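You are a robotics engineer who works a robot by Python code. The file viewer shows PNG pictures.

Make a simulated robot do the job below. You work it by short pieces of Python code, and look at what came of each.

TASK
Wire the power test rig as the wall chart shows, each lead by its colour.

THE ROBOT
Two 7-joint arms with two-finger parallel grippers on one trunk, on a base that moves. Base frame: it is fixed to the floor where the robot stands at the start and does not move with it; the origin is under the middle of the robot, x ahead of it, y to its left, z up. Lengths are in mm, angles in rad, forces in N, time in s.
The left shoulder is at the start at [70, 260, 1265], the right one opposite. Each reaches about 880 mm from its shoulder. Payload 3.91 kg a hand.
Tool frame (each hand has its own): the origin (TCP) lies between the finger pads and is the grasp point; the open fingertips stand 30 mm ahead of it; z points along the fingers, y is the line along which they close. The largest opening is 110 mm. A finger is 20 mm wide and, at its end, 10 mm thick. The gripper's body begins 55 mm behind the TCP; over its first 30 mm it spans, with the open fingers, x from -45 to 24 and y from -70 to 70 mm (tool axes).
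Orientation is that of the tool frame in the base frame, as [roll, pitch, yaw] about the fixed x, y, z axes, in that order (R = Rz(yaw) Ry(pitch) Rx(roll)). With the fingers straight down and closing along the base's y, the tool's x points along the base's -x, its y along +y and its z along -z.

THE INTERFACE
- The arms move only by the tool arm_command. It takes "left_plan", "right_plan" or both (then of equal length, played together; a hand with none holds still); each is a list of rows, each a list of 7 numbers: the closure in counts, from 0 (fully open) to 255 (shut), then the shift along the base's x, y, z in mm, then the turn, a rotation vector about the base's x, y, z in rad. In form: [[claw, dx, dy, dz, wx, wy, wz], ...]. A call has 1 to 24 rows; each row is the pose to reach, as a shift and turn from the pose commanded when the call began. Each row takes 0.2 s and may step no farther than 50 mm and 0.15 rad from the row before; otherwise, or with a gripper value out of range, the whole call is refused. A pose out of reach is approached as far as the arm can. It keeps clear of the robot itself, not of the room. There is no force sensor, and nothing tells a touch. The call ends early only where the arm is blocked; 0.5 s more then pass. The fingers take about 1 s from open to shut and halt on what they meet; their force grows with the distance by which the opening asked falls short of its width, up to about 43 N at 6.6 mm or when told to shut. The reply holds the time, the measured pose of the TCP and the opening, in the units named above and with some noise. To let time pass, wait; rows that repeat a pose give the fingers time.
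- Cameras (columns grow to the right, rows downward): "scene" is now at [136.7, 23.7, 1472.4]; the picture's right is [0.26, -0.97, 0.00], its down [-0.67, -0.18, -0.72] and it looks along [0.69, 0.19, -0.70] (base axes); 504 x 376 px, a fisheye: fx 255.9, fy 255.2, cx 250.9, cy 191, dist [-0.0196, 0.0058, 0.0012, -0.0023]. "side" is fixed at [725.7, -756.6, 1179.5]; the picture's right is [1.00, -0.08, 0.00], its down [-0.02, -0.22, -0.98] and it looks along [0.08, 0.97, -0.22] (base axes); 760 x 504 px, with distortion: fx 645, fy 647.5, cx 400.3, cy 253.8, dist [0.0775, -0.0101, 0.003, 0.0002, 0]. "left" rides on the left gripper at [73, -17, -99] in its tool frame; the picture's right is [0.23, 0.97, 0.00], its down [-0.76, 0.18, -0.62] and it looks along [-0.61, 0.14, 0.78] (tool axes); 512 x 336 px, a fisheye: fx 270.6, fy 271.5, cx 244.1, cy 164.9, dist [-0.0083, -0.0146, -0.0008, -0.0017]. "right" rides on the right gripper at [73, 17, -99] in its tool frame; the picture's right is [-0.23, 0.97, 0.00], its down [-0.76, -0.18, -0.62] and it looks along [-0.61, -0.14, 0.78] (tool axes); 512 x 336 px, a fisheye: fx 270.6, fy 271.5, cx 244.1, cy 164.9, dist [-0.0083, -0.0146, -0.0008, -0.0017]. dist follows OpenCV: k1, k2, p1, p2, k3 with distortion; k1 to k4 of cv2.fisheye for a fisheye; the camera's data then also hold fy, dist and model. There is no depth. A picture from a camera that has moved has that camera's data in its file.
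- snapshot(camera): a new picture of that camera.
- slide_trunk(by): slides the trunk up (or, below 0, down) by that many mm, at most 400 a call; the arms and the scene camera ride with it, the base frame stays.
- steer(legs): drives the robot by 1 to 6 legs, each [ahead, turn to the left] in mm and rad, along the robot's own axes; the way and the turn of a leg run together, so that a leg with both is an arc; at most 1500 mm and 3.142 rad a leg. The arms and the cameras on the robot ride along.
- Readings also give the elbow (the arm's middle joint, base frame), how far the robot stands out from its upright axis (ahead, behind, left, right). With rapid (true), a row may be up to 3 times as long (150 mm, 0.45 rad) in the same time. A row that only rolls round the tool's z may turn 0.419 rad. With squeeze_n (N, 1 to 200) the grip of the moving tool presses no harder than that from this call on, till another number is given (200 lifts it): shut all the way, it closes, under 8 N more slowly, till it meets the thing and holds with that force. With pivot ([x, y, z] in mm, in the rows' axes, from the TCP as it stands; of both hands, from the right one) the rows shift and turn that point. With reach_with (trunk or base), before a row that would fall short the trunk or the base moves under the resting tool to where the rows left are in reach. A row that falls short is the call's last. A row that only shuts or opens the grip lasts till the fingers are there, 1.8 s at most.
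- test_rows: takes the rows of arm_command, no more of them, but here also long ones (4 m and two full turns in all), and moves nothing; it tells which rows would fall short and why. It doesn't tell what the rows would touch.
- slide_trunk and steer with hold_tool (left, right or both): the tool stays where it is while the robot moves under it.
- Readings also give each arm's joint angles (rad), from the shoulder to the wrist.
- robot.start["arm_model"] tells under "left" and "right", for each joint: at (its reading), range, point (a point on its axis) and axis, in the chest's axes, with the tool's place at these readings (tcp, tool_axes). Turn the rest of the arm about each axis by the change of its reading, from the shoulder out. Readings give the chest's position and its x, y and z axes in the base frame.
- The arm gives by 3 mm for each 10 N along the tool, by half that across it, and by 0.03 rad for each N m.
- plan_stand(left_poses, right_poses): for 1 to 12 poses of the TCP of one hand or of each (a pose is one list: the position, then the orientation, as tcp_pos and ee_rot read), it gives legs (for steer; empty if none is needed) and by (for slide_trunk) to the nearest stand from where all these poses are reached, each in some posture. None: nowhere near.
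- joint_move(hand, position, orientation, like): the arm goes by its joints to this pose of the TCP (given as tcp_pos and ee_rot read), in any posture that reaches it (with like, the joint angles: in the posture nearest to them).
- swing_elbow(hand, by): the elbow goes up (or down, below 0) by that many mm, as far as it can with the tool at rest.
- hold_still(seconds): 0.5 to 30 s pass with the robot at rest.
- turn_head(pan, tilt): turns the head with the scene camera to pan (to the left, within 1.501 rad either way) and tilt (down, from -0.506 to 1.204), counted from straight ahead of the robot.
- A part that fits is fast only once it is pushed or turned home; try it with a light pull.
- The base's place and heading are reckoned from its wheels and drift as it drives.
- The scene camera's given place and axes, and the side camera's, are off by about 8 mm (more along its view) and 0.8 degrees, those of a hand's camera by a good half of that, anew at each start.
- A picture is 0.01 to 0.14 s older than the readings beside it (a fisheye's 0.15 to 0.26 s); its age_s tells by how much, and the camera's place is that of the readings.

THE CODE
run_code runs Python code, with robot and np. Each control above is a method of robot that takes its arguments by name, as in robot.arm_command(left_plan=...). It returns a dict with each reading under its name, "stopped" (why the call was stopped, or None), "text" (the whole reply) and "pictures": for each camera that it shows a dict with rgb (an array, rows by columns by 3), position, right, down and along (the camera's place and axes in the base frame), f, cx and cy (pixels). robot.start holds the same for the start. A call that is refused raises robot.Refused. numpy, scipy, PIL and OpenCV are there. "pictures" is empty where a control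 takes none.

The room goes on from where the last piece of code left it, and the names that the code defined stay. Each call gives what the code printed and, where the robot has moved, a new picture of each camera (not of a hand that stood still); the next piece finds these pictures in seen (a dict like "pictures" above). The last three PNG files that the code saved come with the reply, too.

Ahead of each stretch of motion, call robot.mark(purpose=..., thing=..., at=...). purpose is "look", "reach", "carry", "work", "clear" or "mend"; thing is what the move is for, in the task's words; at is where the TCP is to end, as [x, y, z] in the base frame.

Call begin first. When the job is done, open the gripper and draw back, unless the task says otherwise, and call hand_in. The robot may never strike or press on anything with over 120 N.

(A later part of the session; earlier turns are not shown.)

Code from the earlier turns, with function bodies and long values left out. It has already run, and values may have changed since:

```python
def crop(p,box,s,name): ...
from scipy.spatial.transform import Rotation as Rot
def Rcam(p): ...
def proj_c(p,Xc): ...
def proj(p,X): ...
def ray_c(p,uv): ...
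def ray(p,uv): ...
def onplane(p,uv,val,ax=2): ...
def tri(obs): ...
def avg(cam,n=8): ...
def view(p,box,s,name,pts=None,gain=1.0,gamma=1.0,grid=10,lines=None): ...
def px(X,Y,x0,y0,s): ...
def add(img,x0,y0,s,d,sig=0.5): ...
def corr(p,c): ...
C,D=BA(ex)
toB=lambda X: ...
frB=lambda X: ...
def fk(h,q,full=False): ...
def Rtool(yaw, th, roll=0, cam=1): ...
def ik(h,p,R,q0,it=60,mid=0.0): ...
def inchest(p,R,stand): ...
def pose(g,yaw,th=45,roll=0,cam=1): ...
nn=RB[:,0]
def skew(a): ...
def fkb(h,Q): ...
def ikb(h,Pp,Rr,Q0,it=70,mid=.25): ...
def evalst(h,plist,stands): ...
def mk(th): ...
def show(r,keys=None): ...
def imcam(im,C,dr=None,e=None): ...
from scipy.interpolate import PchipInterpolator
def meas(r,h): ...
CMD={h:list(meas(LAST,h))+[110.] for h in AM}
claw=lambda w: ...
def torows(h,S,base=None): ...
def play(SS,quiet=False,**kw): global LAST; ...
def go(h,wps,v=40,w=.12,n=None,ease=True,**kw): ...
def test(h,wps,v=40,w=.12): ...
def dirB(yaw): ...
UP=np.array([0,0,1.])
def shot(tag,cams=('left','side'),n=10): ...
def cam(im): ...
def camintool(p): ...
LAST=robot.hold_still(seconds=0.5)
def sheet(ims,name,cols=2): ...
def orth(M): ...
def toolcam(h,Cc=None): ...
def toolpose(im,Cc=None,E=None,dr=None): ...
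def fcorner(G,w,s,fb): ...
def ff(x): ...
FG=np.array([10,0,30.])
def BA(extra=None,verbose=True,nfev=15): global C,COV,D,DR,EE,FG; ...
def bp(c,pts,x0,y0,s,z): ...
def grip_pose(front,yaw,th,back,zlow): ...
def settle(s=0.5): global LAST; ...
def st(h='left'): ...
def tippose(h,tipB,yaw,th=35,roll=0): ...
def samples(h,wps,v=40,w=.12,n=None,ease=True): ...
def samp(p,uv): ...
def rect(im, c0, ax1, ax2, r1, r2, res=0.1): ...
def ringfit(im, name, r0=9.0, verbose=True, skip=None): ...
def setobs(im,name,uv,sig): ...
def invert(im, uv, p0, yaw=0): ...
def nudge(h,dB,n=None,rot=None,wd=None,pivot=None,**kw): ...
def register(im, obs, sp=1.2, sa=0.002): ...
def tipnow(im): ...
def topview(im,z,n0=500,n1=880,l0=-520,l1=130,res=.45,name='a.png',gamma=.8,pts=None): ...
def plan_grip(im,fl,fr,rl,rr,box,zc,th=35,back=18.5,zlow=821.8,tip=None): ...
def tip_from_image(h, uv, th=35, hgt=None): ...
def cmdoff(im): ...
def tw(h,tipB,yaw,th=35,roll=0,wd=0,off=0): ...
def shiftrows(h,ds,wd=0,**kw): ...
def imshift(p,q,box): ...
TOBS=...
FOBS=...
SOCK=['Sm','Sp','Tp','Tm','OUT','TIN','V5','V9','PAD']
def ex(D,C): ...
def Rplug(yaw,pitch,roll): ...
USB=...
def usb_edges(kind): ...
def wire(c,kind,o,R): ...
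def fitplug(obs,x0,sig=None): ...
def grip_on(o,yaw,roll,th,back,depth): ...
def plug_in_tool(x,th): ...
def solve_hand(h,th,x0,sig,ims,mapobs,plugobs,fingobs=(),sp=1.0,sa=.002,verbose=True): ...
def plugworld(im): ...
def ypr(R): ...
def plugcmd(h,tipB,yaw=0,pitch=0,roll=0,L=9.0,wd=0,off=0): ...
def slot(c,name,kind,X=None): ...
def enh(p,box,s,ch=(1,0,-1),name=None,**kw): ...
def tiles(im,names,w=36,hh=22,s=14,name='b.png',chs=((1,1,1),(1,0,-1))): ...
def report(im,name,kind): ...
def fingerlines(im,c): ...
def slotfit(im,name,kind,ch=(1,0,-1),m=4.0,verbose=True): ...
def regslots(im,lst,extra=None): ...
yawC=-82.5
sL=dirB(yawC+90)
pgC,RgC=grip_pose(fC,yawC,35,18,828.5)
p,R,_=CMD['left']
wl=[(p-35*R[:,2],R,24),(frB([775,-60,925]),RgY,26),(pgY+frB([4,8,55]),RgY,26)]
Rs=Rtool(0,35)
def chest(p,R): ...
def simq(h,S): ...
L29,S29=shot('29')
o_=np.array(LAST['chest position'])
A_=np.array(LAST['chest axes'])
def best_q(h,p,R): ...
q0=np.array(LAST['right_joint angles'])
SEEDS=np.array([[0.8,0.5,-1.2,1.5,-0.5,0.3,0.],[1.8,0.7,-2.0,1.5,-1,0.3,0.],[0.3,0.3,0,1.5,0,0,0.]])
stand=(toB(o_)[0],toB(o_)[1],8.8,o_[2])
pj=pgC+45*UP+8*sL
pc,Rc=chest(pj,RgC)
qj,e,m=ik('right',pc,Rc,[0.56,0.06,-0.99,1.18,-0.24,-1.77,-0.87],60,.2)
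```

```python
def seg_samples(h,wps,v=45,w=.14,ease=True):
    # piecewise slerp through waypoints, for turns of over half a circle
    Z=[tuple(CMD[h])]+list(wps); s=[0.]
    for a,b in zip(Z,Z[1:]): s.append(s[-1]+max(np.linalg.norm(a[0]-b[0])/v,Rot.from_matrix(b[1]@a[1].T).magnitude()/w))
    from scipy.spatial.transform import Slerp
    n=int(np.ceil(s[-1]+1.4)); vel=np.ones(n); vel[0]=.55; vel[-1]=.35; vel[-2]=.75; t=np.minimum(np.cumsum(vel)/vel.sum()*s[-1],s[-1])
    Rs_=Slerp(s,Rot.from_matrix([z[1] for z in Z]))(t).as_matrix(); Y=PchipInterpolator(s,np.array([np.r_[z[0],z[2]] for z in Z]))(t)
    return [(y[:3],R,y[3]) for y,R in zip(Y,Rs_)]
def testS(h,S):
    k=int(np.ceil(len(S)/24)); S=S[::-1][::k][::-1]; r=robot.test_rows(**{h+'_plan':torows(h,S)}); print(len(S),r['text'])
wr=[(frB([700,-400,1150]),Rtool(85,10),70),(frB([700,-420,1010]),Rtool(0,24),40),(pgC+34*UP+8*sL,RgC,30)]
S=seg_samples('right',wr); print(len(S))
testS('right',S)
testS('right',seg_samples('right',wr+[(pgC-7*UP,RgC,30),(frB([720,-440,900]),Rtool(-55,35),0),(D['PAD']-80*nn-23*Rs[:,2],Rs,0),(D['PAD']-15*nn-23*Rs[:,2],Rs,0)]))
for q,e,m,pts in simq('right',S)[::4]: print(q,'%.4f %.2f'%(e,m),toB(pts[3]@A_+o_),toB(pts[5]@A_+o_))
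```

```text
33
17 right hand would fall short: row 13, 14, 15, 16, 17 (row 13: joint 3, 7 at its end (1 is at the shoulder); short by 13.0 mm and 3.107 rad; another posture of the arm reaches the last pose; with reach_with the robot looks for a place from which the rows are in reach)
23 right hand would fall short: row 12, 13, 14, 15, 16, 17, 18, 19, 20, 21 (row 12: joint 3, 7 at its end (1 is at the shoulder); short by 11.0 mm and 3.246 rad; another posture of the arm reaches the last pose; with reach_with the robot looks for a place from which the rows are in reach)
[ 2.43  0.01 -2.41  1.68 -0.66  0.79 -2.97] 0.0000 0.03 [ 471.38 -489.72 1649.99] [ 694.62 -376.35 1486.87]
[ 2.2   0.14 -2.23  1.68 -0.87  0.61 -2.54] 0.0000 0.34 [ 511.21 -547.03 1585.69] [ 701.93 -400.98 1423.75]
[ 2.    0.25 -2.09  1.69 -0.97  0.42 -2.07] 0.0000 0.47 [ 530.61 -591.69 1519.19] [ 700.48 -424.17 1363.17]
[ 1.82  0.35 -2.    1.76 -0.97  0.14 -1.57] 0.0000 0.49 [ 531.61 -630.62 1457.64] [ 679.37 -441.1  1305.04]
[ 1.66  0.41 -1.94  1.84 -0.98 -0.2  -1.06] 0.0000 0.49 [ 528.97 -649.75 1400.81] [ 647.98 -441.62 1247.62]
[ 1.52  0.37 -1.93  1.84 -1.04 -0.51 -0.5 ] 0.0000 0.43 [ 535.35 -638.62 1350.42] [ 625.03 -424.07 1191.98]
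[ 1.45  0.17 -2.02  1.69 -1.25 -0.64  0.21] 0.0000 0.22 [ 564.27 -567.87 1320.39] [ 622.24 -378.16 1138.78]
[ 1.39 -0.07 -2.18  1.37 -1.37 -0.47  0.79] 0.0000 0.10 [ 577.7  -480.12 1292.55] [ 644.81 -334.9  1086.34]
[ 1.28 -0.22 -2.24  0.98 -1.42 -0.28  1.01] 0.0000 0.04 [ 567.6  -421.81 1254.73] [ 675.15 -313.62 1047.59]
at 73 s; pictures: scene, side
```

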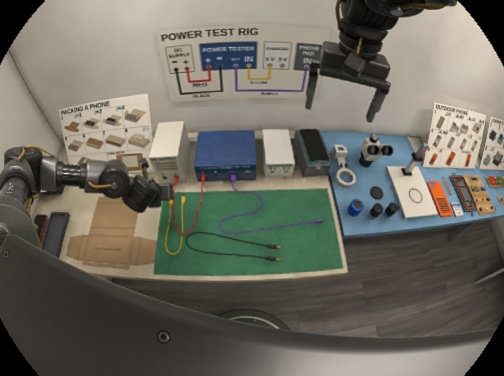

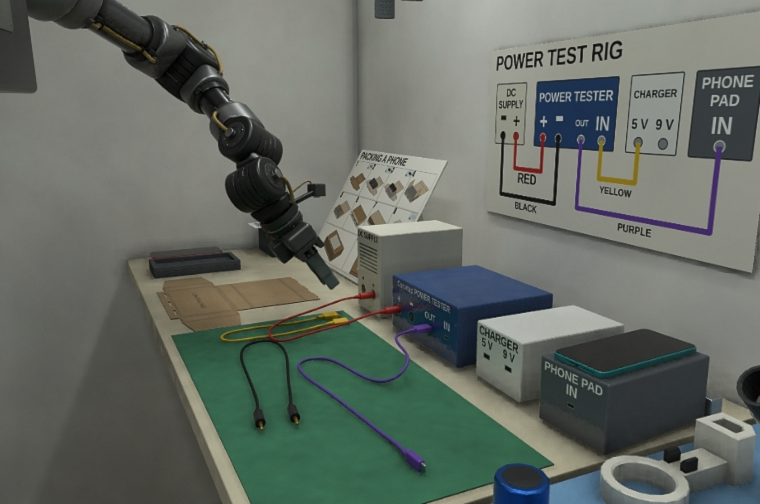

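```python
def torows(h,S,base=None):
    p0,R0,_=base or CMD[h]; rows=[]; prev=np.zeros(3)
    for p,R,wd in S:
        v=Rot.from_matrix(R@R0.T).as_rotvec(); a=np.linalg.norm(v)
        if a>1e-6:
            v2=v/a*(a-2*np.pi)
            if np.linalg.norm(v2-prev)<np.linalg.norm(v-prev): v=v2
        prev=v; rows.append([claw(wd)]+[float(x) for x in np.r_[p-p0,v]])
    return rows
testS('right',S)
testS('right',seg_samples('right',wr+[(pgC-7*UP,RgC,30),(pgC-7*UP+25*sL,RgC,30),(pgC-7*UP+25*sL,Rtool(yawC,35,12),30),(frB([720,-440,900]),Rtool(-55,35),0),(D['PAD']-80*nn-23*Rs[:,2],Rs,0),(D['PAD']-15*nn-23*Rs[:,2],Rs,0)]))
pm,Rm=frB([700,-420,1010]),Rtool(-20,26)
pc,Rc=chest(pm,Rm)
for seed in ([1.5,.35,-1.9,1.8,-1,-.5,-.3],[.7,.4,-1.1,1.8,-.4,-1.5,-1.3]):
    qm,e,m=ik('right',pc,Rc,seed,60,.0); print(qm,e,m)
    print([toB(fk('right',q0+(qm-q0)*s)[0]@A_+o_).round().tolist() for s in np.linspace(0,1,6)])
```

```text
17 every row is in reach
24 every row is in reach
[ 1.51  0.25 -1.94  1.8  -1.24 -0.6   0.09] 2.314703134589485e-05 0.2214943032059351
[[691.0, -374.0, 1306.0], [712.0, -376.0, 1234.0], [722.0, -381.0, 1168.0], [723.0, -391.0, 1108.0], [715.0, -404.0, 1055.0], [700.0, -420.0, 1010.0]]
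[ 0.34 -0.09 -0.22  1.85 -0.7  -1.83 -2.15] 6.223772051460571e-05 0.17853483266313175
[[691.0, -374.0, 1306.0], [686.0, -179.0, 1210.0], [675.0, -44.0, 1246.0], [738.0, -63.0, 1301.0], [802.0, -226.0, 1219.0], [700.0, -420.0, 1010.0]]
at 73 s; pictures: scene, side
```

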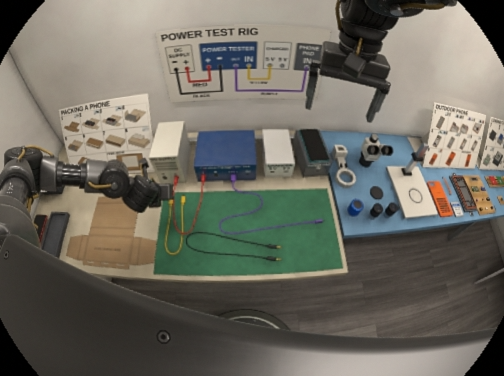

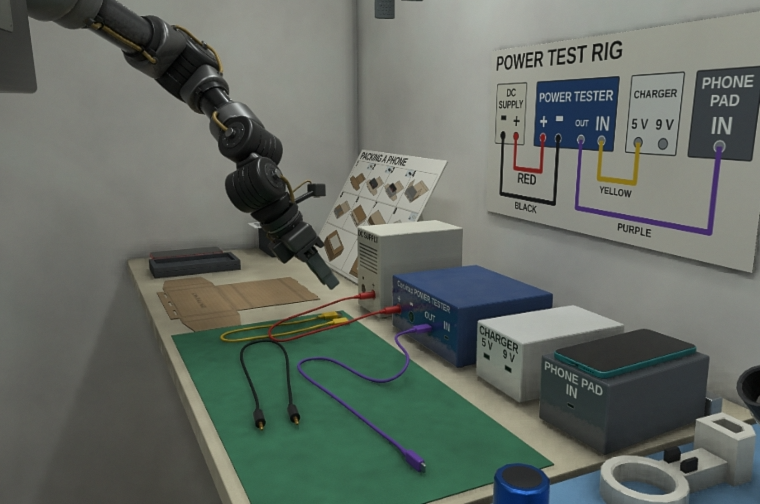

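```python
robot.mark(purpose='reach',thing='purple lead, small plug',at=pgC.tolist())
S1=seg_samples('right',wr[:1]+[(frB([715,-425,1000]),Rtool(-12,26),34)])
print(len(S1))
play({'right':S1}); settle(); R30,S30=shot('30',('right','side'))
go('right',[wr[2]],v=40,w=.135); settle(); st('right')
R31,S31=shot('31',('right','side'))
names=['PAD','V5','V9','TIN','mFR','cFR','cFL','pbFL']; XD=np.array([D[n] for n in names])
view(R30,(60,0,400,150),4.5,'b.png',pts=proj(cam('right30'),XD),grid=0,gamma=.7)
view(R31,(150,50,330,200),7,'a.png',grid=0,gamma=.8)
view(S31,(350,380,470,490),10,'c.png',grid=0,gamma=.8)
```

```text
24
right t 78.7 tcpB [ 715.68 -425.24  999.3 ] err [ 0.68 -0.24 -0.7 ] deg [ 0.18 -0.05 -0.08] w 34.3 q [1.562, 0.26, -2.079, 1.765, -1.007, -0.55, -0.138] chest z 1379.4
right t 81.9 tcpB [ 689.57 -422.25  890.8 ] err [ 0.24 -0.56 -1.13] deg [ 0.05 -0.01  0.04] w 30.4 q [1.269, -0.213, -2.22, 0.981, -1.433, -0.298, 1.007] chest z 1379.4
right tcpB [ 689.74 -422.1   890.6 ] err [ 0.41 -0.41 -1.33] deg [ 0.05 -0.01  0.04] w 30.4 q [1.269, -0.213, -2.22, 0.981, -1.431, -0.298, 1.005]
at 82 s; pictures: scene, right, side, b.png, a.png, c.png
```

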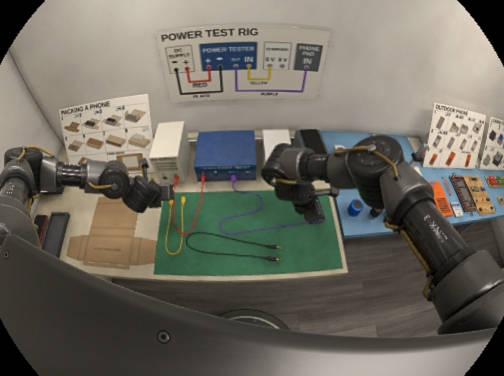

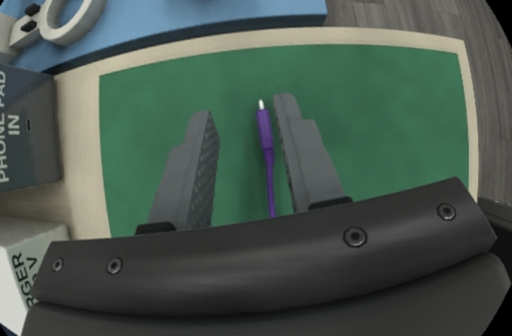

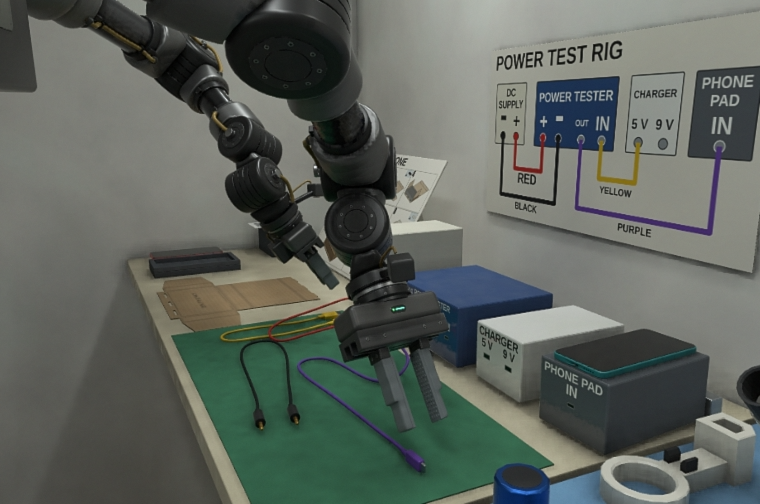

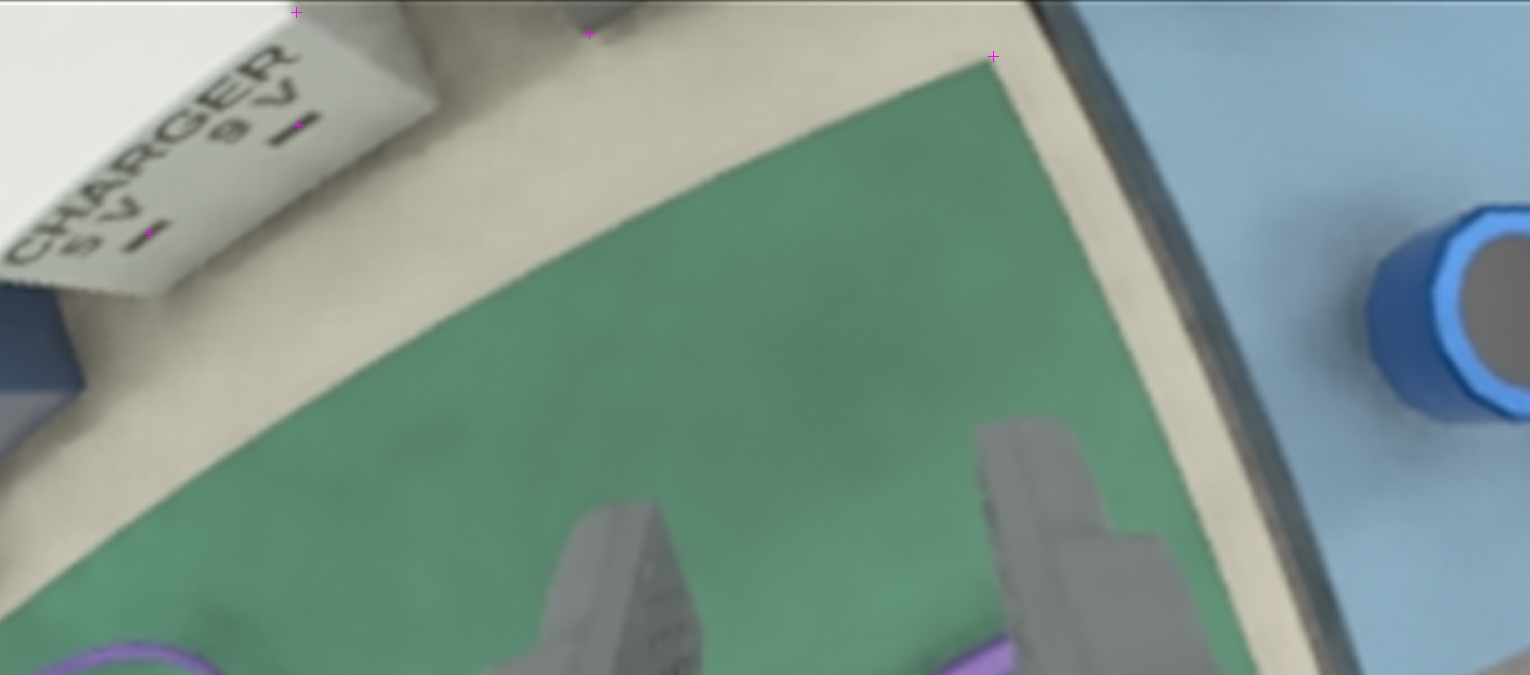

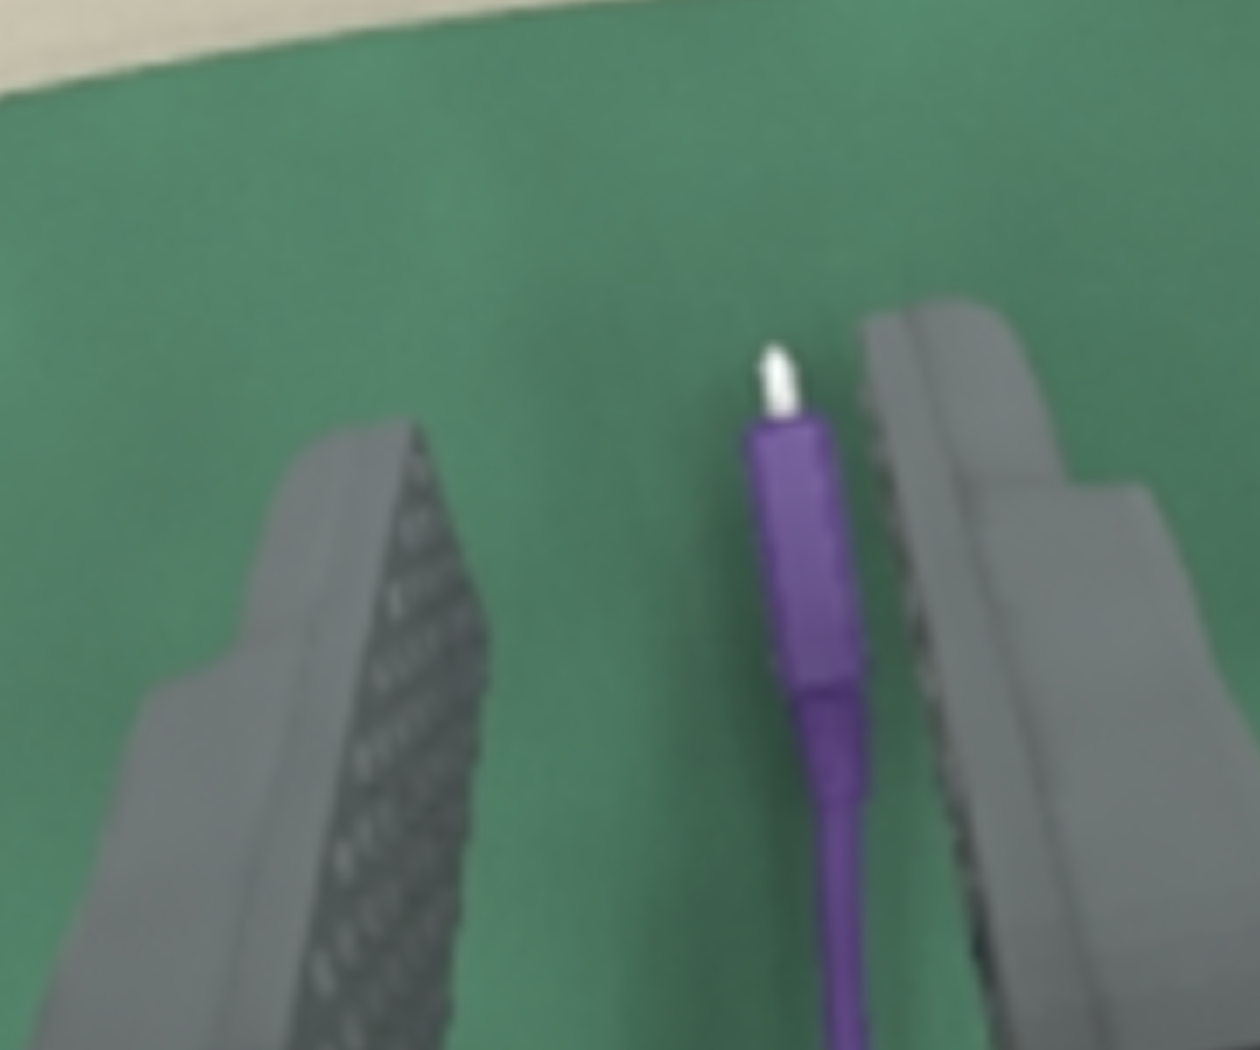

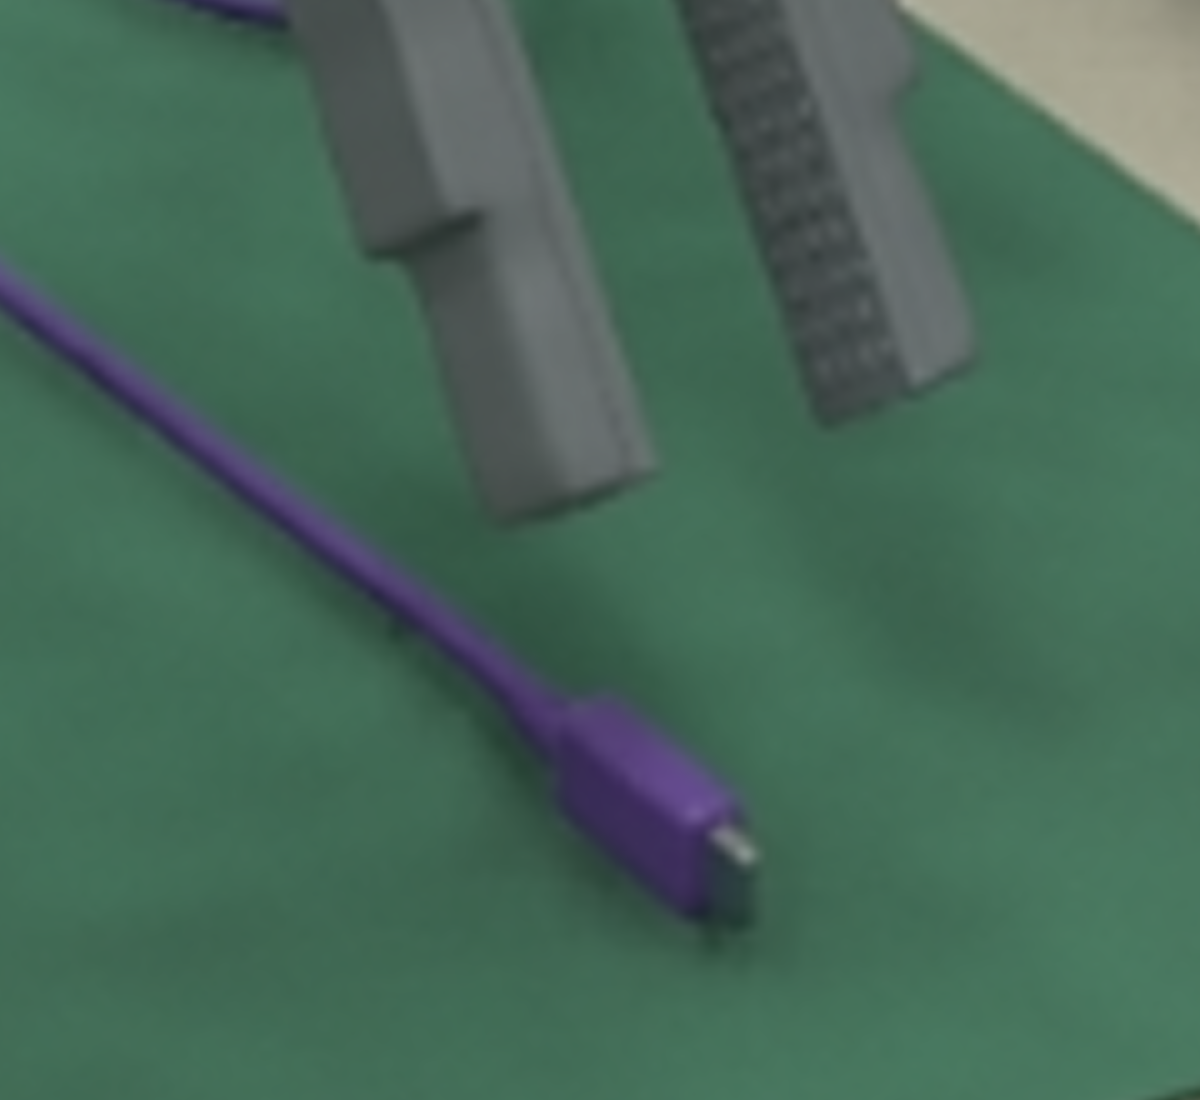

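```python
for n in ('V5','V9'): setobs('right30',n,slotfit('right30',n,'A',(1,1,1)),.15)
add('right30',60,0,4.5,dict(mFR=(992,60)),.3); add('right30',60,0,4.5,dict(pbFL=(588,37)),.5)
setobs('right31','PAD',slotfit('right31','PAD','C',(1,1,1),m=3),.2)
FOBS+=[('right',30.4,-1,1,px(416,416,150,50,7)),('right',30.4,-1,-1,px(493,638,150,50,7)),('right',30.4,1,1,px(859,318,150,50,7)),('right',34.3,-1,1,px(656,499,60,0,4.5)),('right',34.3,1,1,px(974,430,60,0,4.5))]
TOBS+=[('side31','right31',30.4,-1,-1,px(823,431,350,380,10),.3),('side31','right31',30.4,-1,1,px(915,393,350,380,10),.4),('side31','right31',30.4,1,1,px(660,470,350,380,10),.3)]
add('right31',150,50,7,dict(pCf=(787,420),pCb=(823,688),pCt=(772,343)),.4); add('side31',350,380,10,dict(pCf=(716,808),pCb=(586,700),pCt=(752,860)),.4)
org=tiles('right31',['mFR','pbFL','PAD'],30,24,14,chs=((1,1,1),(-1,2,-1)))
```

```text
right30 V5 d [-0.84  0.57] blur 0.65 amp -279.4 rms 18.00
  right30 V9 d [-1.01  0.62] blur 0.68 amp -300.8 rms 14.68
  right31 PAD d [-1.14  0.22] blur 0.04 amp -89.3 rms 13.81
{'mFR': (85, 63, 14), 'pbFL': (47, 167, 14), 'PAD': (14, 112, 14)} tile 420 336
at 82 s; pictures: b.png
```

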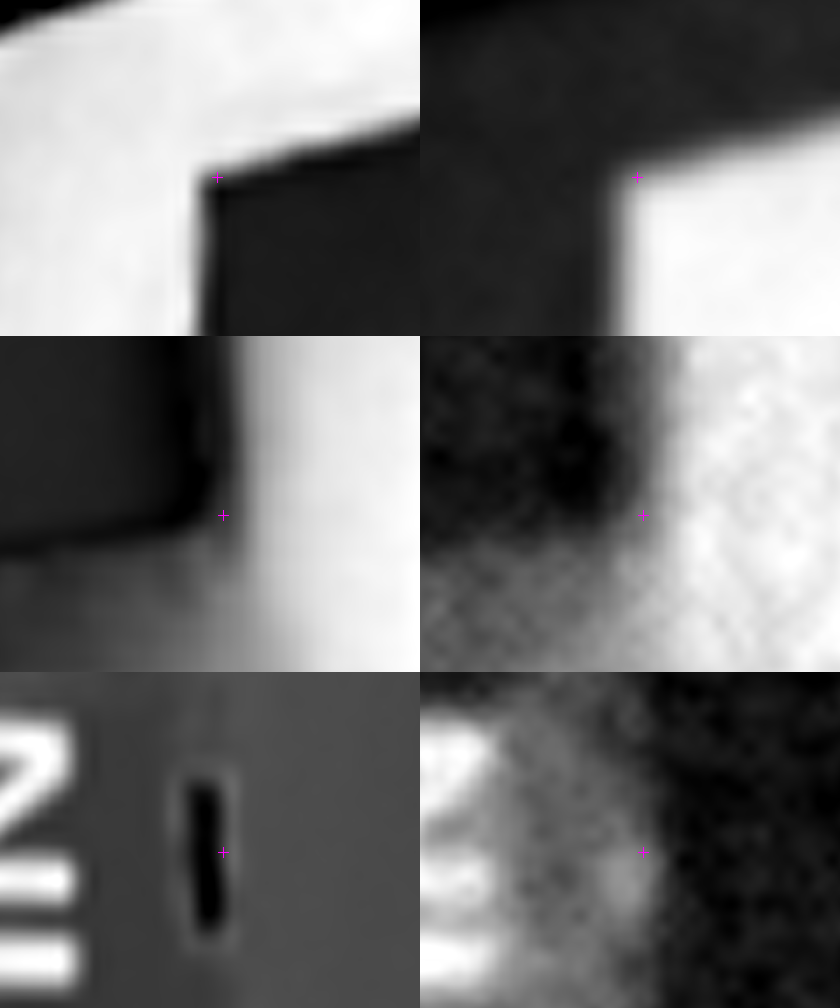

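```python
setobs('right31','mFR',px(199,176,*org['mFR']),.25); setobs('right31','PAD',px(206,857-672,*org['PAD']),.15); setobs('right31','pbFL',px(208,528-336,*org['pbFL']),.6)
BA(ex,nfev=8)
for n in SOCK+['pCf','pCb','pCt','mFR']: print(n,toB(D[n]),end='; ')
t,R=toolpose('right31'); print('\ntool',toB(t),'read',toB(R31['tcp'][0]),'cmd',toB(CMD['right'][0]),np.degrees(toB(Rot.from_matrix(R@CMD['right'][1].T).as_rotvec())))
print(bp(cam('right31'),[(748,427),(826,413),(784,694),(863,682),(772,343),(768,418),(800,413)],150,50,7,D['pCf'][2]-1))
```

```text
side [ 7.19 -1.6   3.18] [ 0.25 -0.13 -0.21] +- [1.28 1.34 1.49] [0.07 0.07 0.1 ]
scene [ 2.57 -3.41  1.43] [ 0.14  0.62 -0.38] +- [3.05 3.01 1.64] [0.2  0.2  0.12]
left [1.16 2.74 7.13] [0.16 0.09 0.14] +- [0.21 0.54 0.62] [0.1  0.08 0.07]
right [-0.52  1.61 10.75] [-0.16  0.11  0.28] +- [0.25 0.57 0.63] [0.12 0.09 0.08]
drift [ 1.55 -0.41] 0.1314370127626899 finger [ 9.72  0.79 29.2 ] [0.06 0.08 0.74] rms 0.4149586164583166 [('right0', 'sBR', array([-2.2,  1.2])), ('side2', 'left2', array([0.9, 1. ]))]
Sm [853.67  87.44 859.11]; Sp [853.89  43.52 859.02]; Tp [856.82 -53.41 859.01]; Tm [856.89 -97.42 859.14]; OUT [ 856.82 -157.4   858.89]; TIN [ 856.87 -207.24  859.23]; V5 [ 868.21 -293.92  858.99]; V9 [ 868.41 -341.93  859.  ]; PAD [ 868.78 -457.67  859.  ]; pCf [ 684.45 -448.01  833.47]; pCb [ 682.63 -423.73  833.6 ]; pCt [ 685.24 -455.37  831.51]; mFR [ 817.33 -494.53  820.21]; 
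tool [ 689.7  -423.08  890.65] read [ 689.74 -422.1   890.6 ] cmd [ 689.34 -421.69  891.93] [ 0.18  0.12 -0.01]
[[ 688.01 -447.72  832.47]
 [ 680.88 -448.51  832.47]
 [ 686.3  -423.42  832.47]
 [ 679.12 -424.08  832.47]
 [ 685.32 -455.28  832.47]
 [ 686.15 -448.42  832.47]
 [ 683.22 -448.67  832.47]]
at 82 s; pictures: none, as the robot has not moved
```

```python
USB['C'].update(W=12.3,T=7.2,L=24.4,l=7.0)
ZM=821.2
def topple(h,front,yaw,T,hh,off,W=26,side=1,back=17.5):
    sL=dirB(yaw+90)*side; pt,Rt=grip_pose(front,yaw,35,back,ZM); pt=pt+off
    at=lambda s,z,w=W:(pt+(s+w/2+.3)*sL+z*UP,Rt,w)
    r=np.hypot(T,hh); a0=np.arctan2(hh,-T)
    arc=[at(T/2+r*np.cos(a0-f),r*np.sin(a0-f)+e) for f,e in zip(np.radians([0,15,30,45,60,75,88]),[0,.3,.4,.3,.2,.2,.3])]
    return at,arc,Rt
fC=frB([684.45,-448.1,827]); yawC=-85.8
off=frB([-.3,1.2,1.2])
at,arc,Rt=topple('right',fC,yawC,7.2,8.3,off)
S=samples('right',[at(-6.8,20),at(-6.5,8.3)],v=13)+arc
S2=[at(11,9.8),at(6,10.5,25),at(.5,10.5,24),at(-2.2,10.3,23)]
testS('right',S+S2)
robot.mark(purpose='work',thing='purple lead, small plug: tip it flat',at=arc[-1][0].tolist())
play({'right':S+[arc[-1]]+S2}); settle(); st('right')
R32,S32=shot('32',('right','side'))
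view(R32,(195,70,305,180),10,'a.png',grid=0,gamma=.8)
view(S32,(395,430,455,480),20,'c.png',grid=0,gamma=.7)
```

```text
15 every row is in reach
right t 86.3 tcpB [ 689.9  -420.12  861.5 ] err [-1.89 -0.14 -0.7 ] deg [ 0.15  0.18 -0.06] w 23.2 q [1.18, -0.269, -2.257, 0.763, -1.382, -0.267, 0.929] chest z 1379.4
right tcpB [ 690.26 -420.05  861.4 ] err [-1.54 -0.06 -0.8 ] deg [ 0.15  0.18 -0.06] w 23.2 q [1.18, -0.269, -2.257, 0.759, -1.382, -0.267, 0.927]
at 87 s; pictures: scene, right, side, a.png, c.png
```

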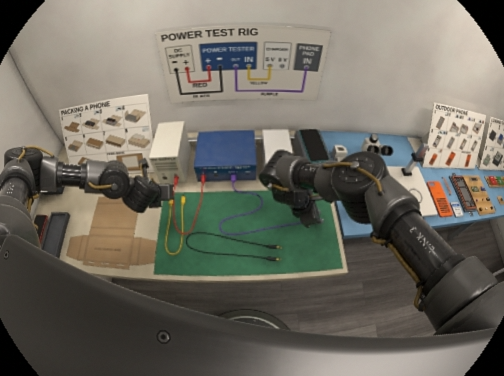

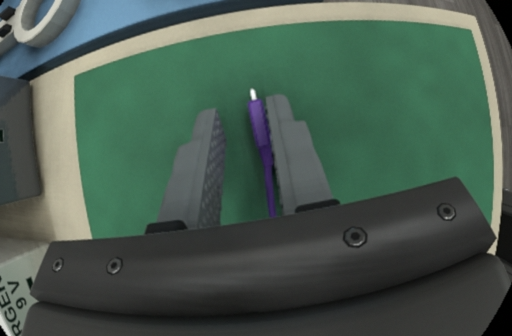

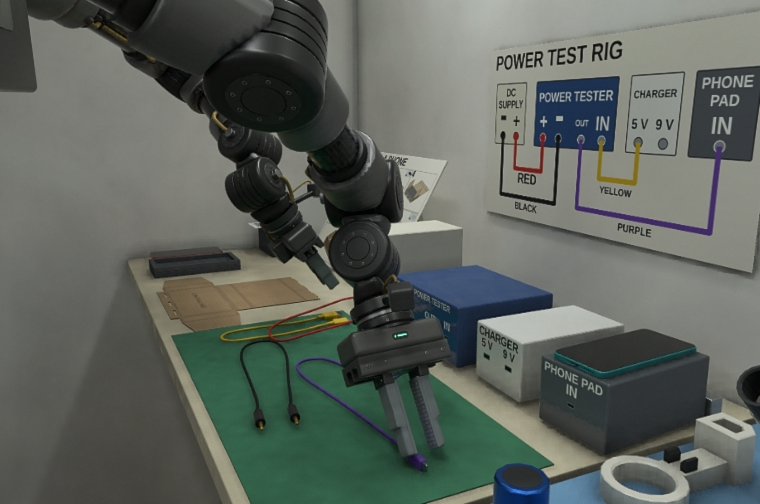

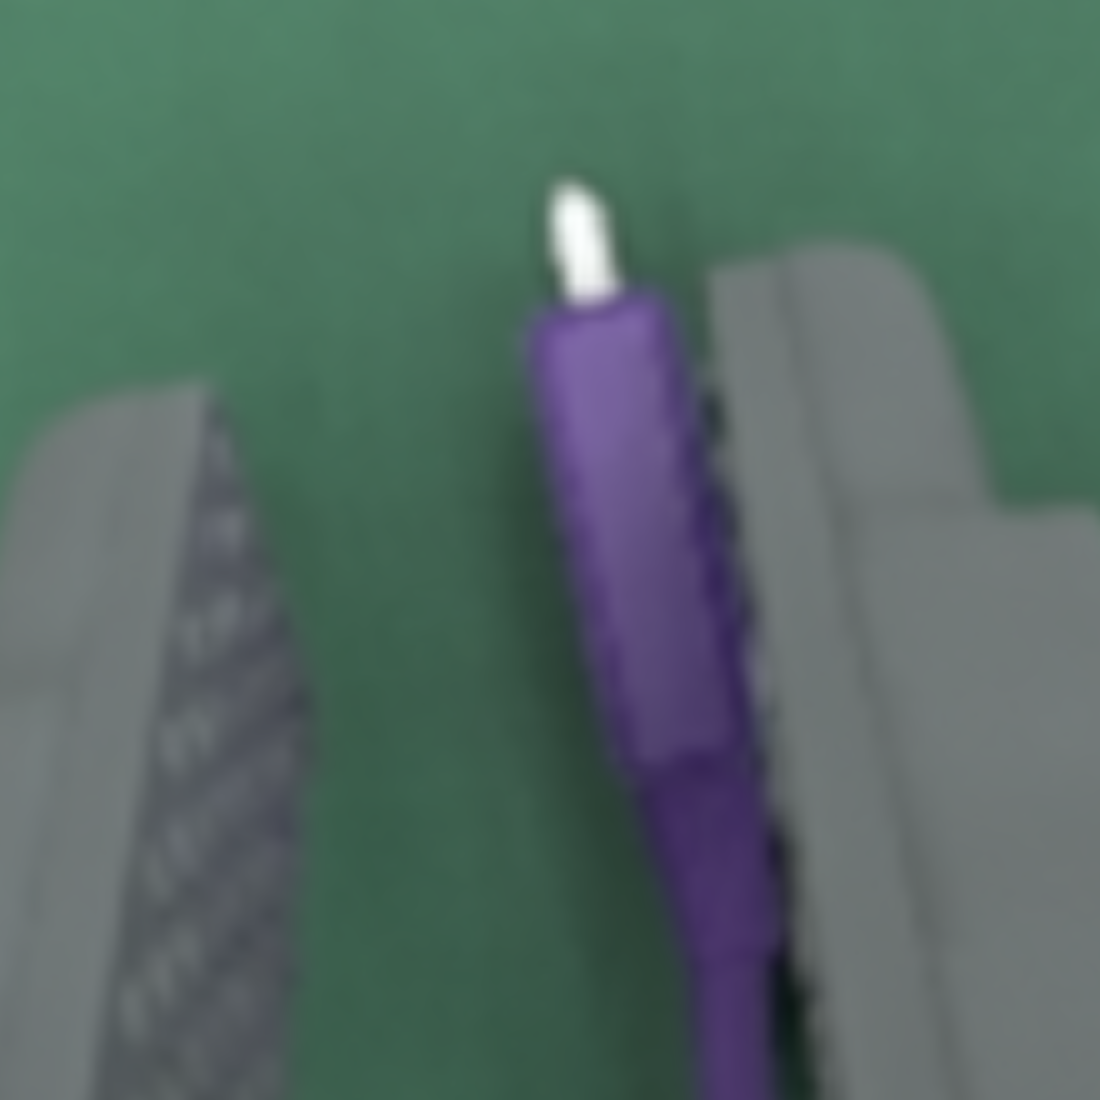

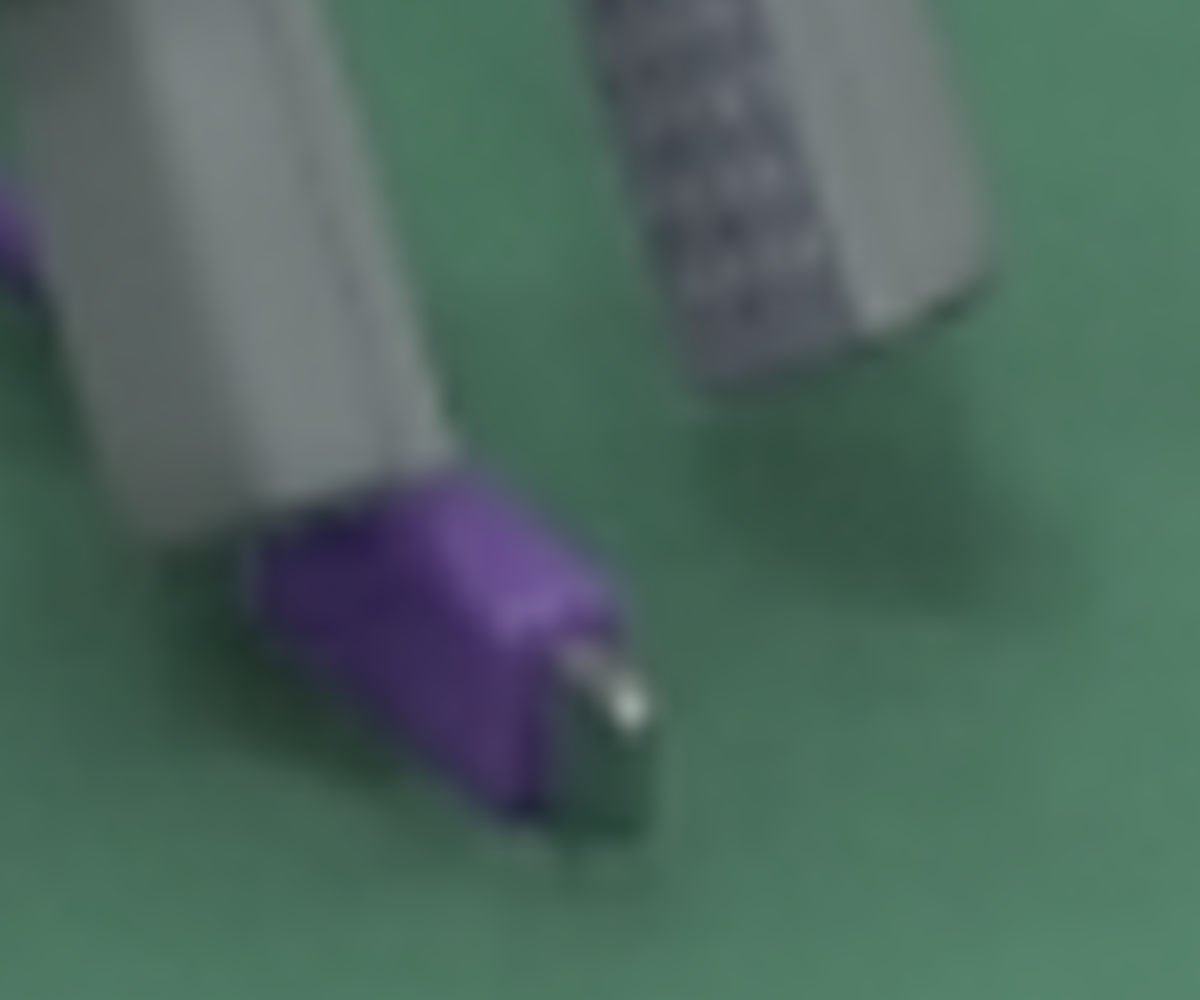

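```python
setobs('right32','x',(0,0),1) if False else None
Q=onplane(cam('right32'),[px(*q,195,70,10) for q in [(535,322),(662,295),(625,768),(735,748)]],833.0); print(toB(Q))
f=Q[:2].mean(0); d=toB(f-Q[2:].mean(0)); yawC=np.degrees(np.arctan2(d[1],d[0])); print(toB(f),yawC)
t,R=toolpose('right32'); off=CMD['right'][0]-t; print(toB(off)); off[2]=1.0
fC=f-.5*dirB(yawC+90)
at,arc,Rt=topple('right',fC,yawC,7.2,8.3,off,W=24,side=-1)
S=samples('right',[at(-6.2,8.5)],n=3)+arc
S2=[at(11,9.8),at(6,10.5,24),at(.5,10.5,23),at(-1.7,10.3,23)]
robot.mark(purpose='mend',thing='purple lead, small plug: tip it flat',at=arc[-1][0].tolist())
play({'right':S+[arc[-1]]+S2}); settle(); st('right')
R33,S33=shot('33',('right','side'))
view(R33,(195,70,305,180),10,'a.png',grid=0,gamma=.8)
view(S33,(385,432,445,482),20,'c.png',grid=0,gamma=.7)
```

```text
[[ 689.65 -447.61  833.  ]
 [ 682.84 -448.18  833.  ]
 [ 687.66 -423.74  833.  ]
 [ 681.84 -424.14  833.  ]]
[ 686.24 -447.9   833.  ] -86.43482927752795
[0.99 1.59 0.82]
right t 90.3 tcpB [ 673.7  -421.17  862.1 ] err [-1.31 -0.44  0.1 ] deg [ 0.1   0.13 -0.14] w 23.2 q [1.185, -0.234, -2.222, 0.864, -1.419, -0.305, 1.012] chest z 1379.4
right tcpB [ 673.73 -420.86  862.  ] err [-1.29 -0.13  0.  ] deg [ 0.1   0.13 -0.14] w 23.2 q [1.185, -0.234, -2.222, 0.864, -1.419, -0.305, 1.012]
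at 91 s; pictures: scene, right, side, a.png, c.png
```

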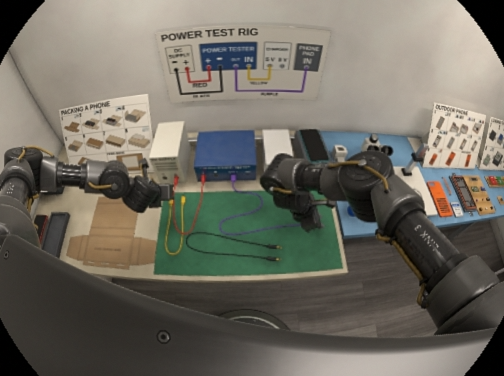

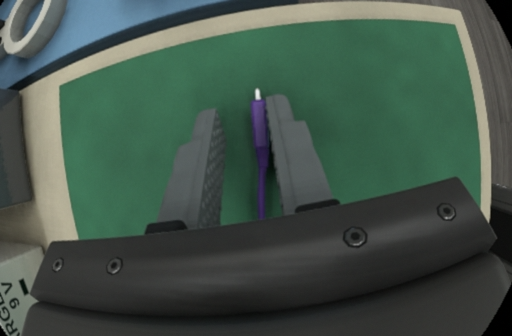

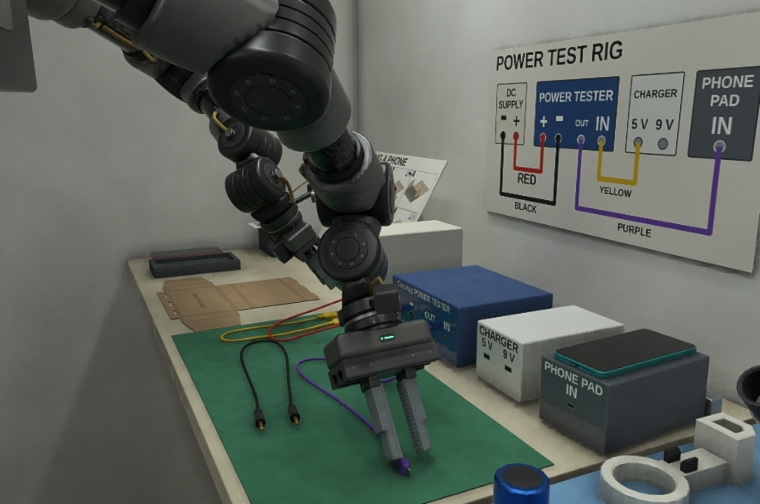

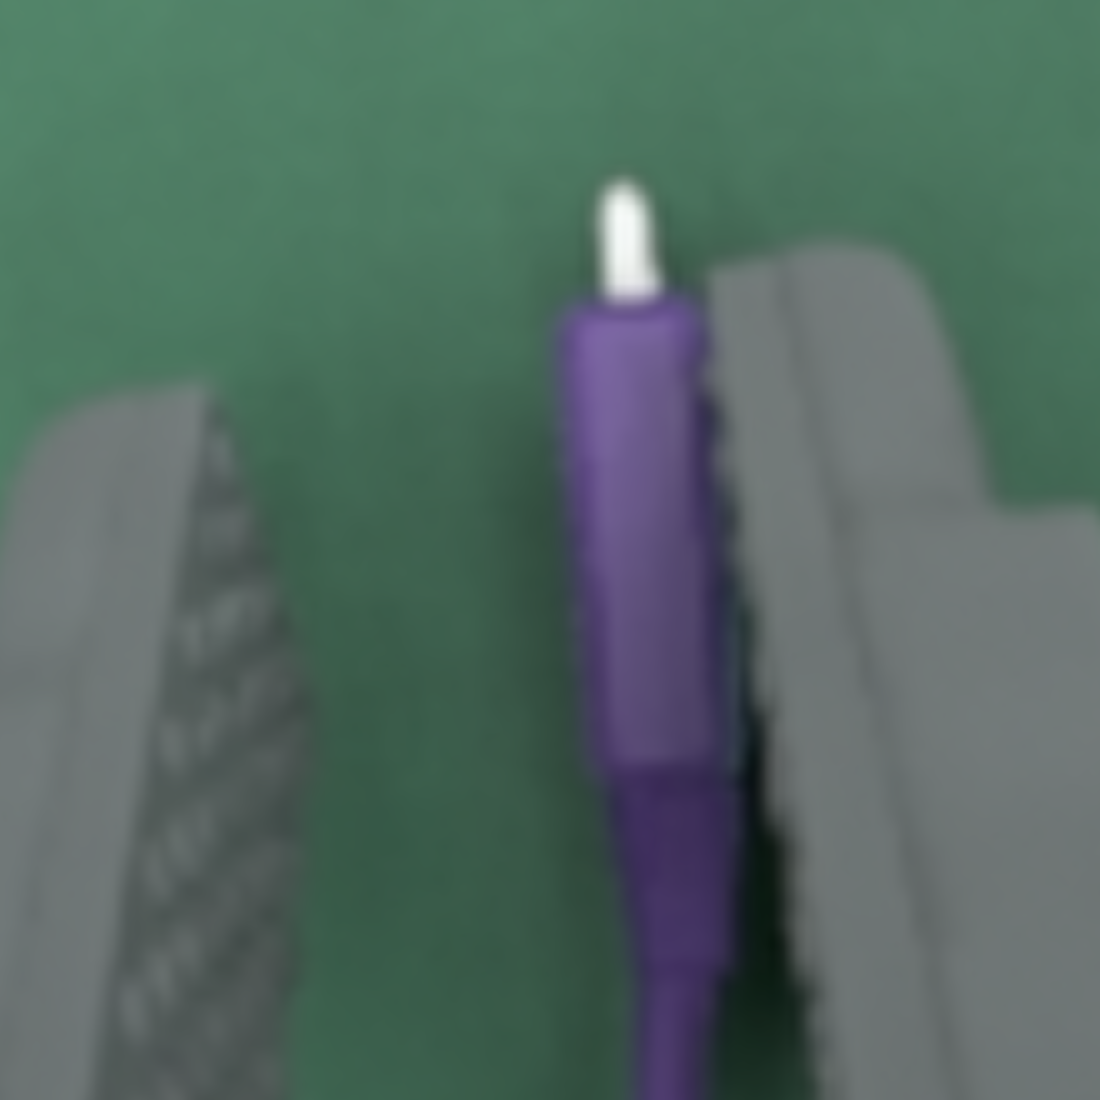

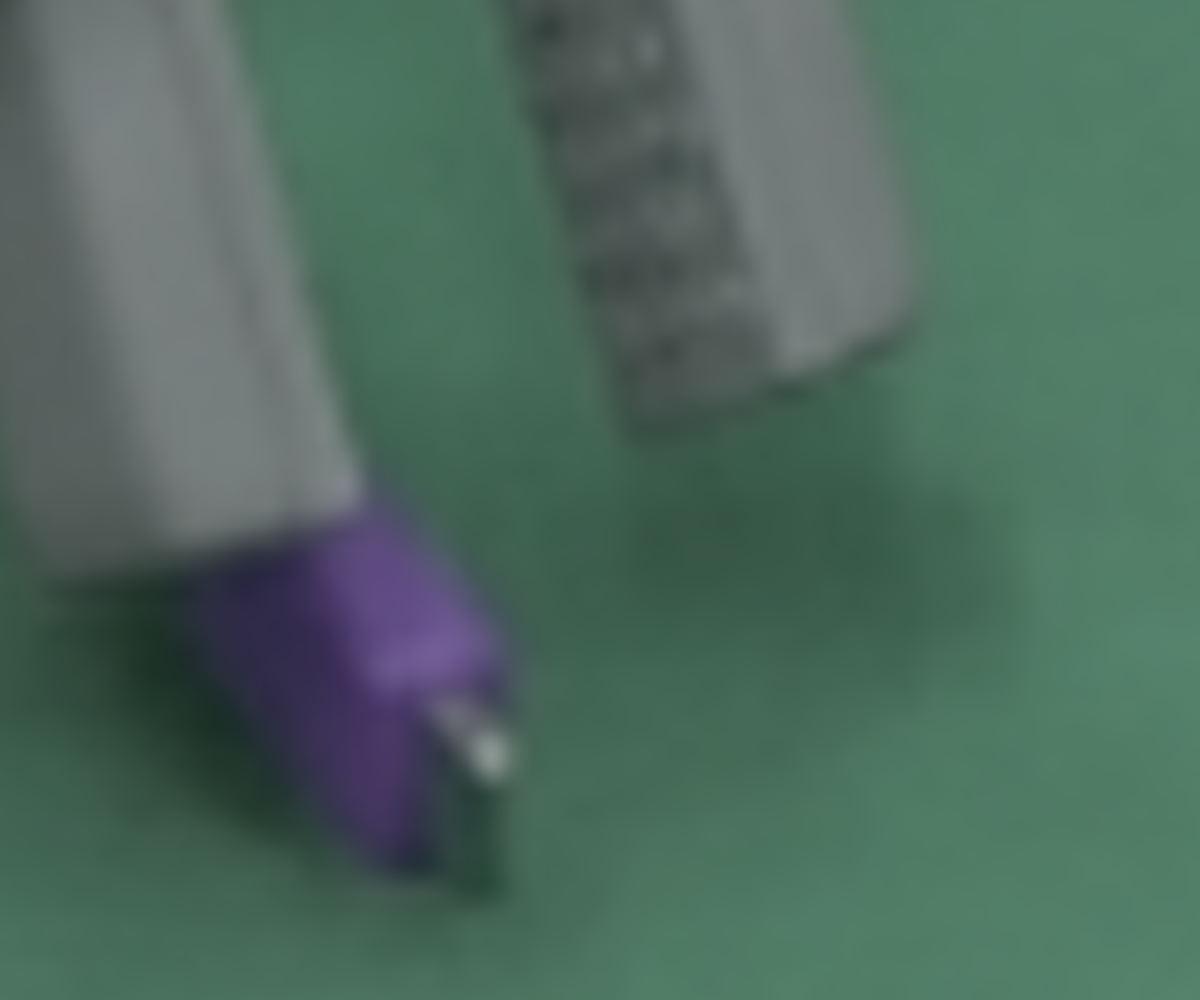

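```python
SC33,=shot('33',('scene',))
Q=onplane(cam('side33'),[(300,372),(320,388),(340,404),(360,420),(375,432)],823); print(toB(Q))
topview('scene33',823,n0=560,n1=840,l0=-480,l1=-60,res=.3,name='b.png')
view(S33,(280,340,420,470),8,'c.png',grid=10,gamma=.8)
Kc=frB([661,-225,ZM+25]); Rl=Rtool(-84,45); pl=Kc-Rl@np.array([-FG[0],0,FG[2]])
wl=[(frB([715,-60,925]),Rtool(-40,40),10),(pl,Rl,0)]
test('left',wl+[(pl-23*UP,Rl,0),(pl-23*UP+10*nn,Rl,0)]);
```

```text
[[ 652.88 -152.11  823.  ]
 [ 659.7  -215.12  823.  ]
 [ 665.84 -271.19  823.  ]
 [ 671.39 -321.39  823.  ]
 [ 675.23 -355.69  823.  ]]
16 every row is in reach
at 91 s; pictures: scene, side, b.png, c.png
```

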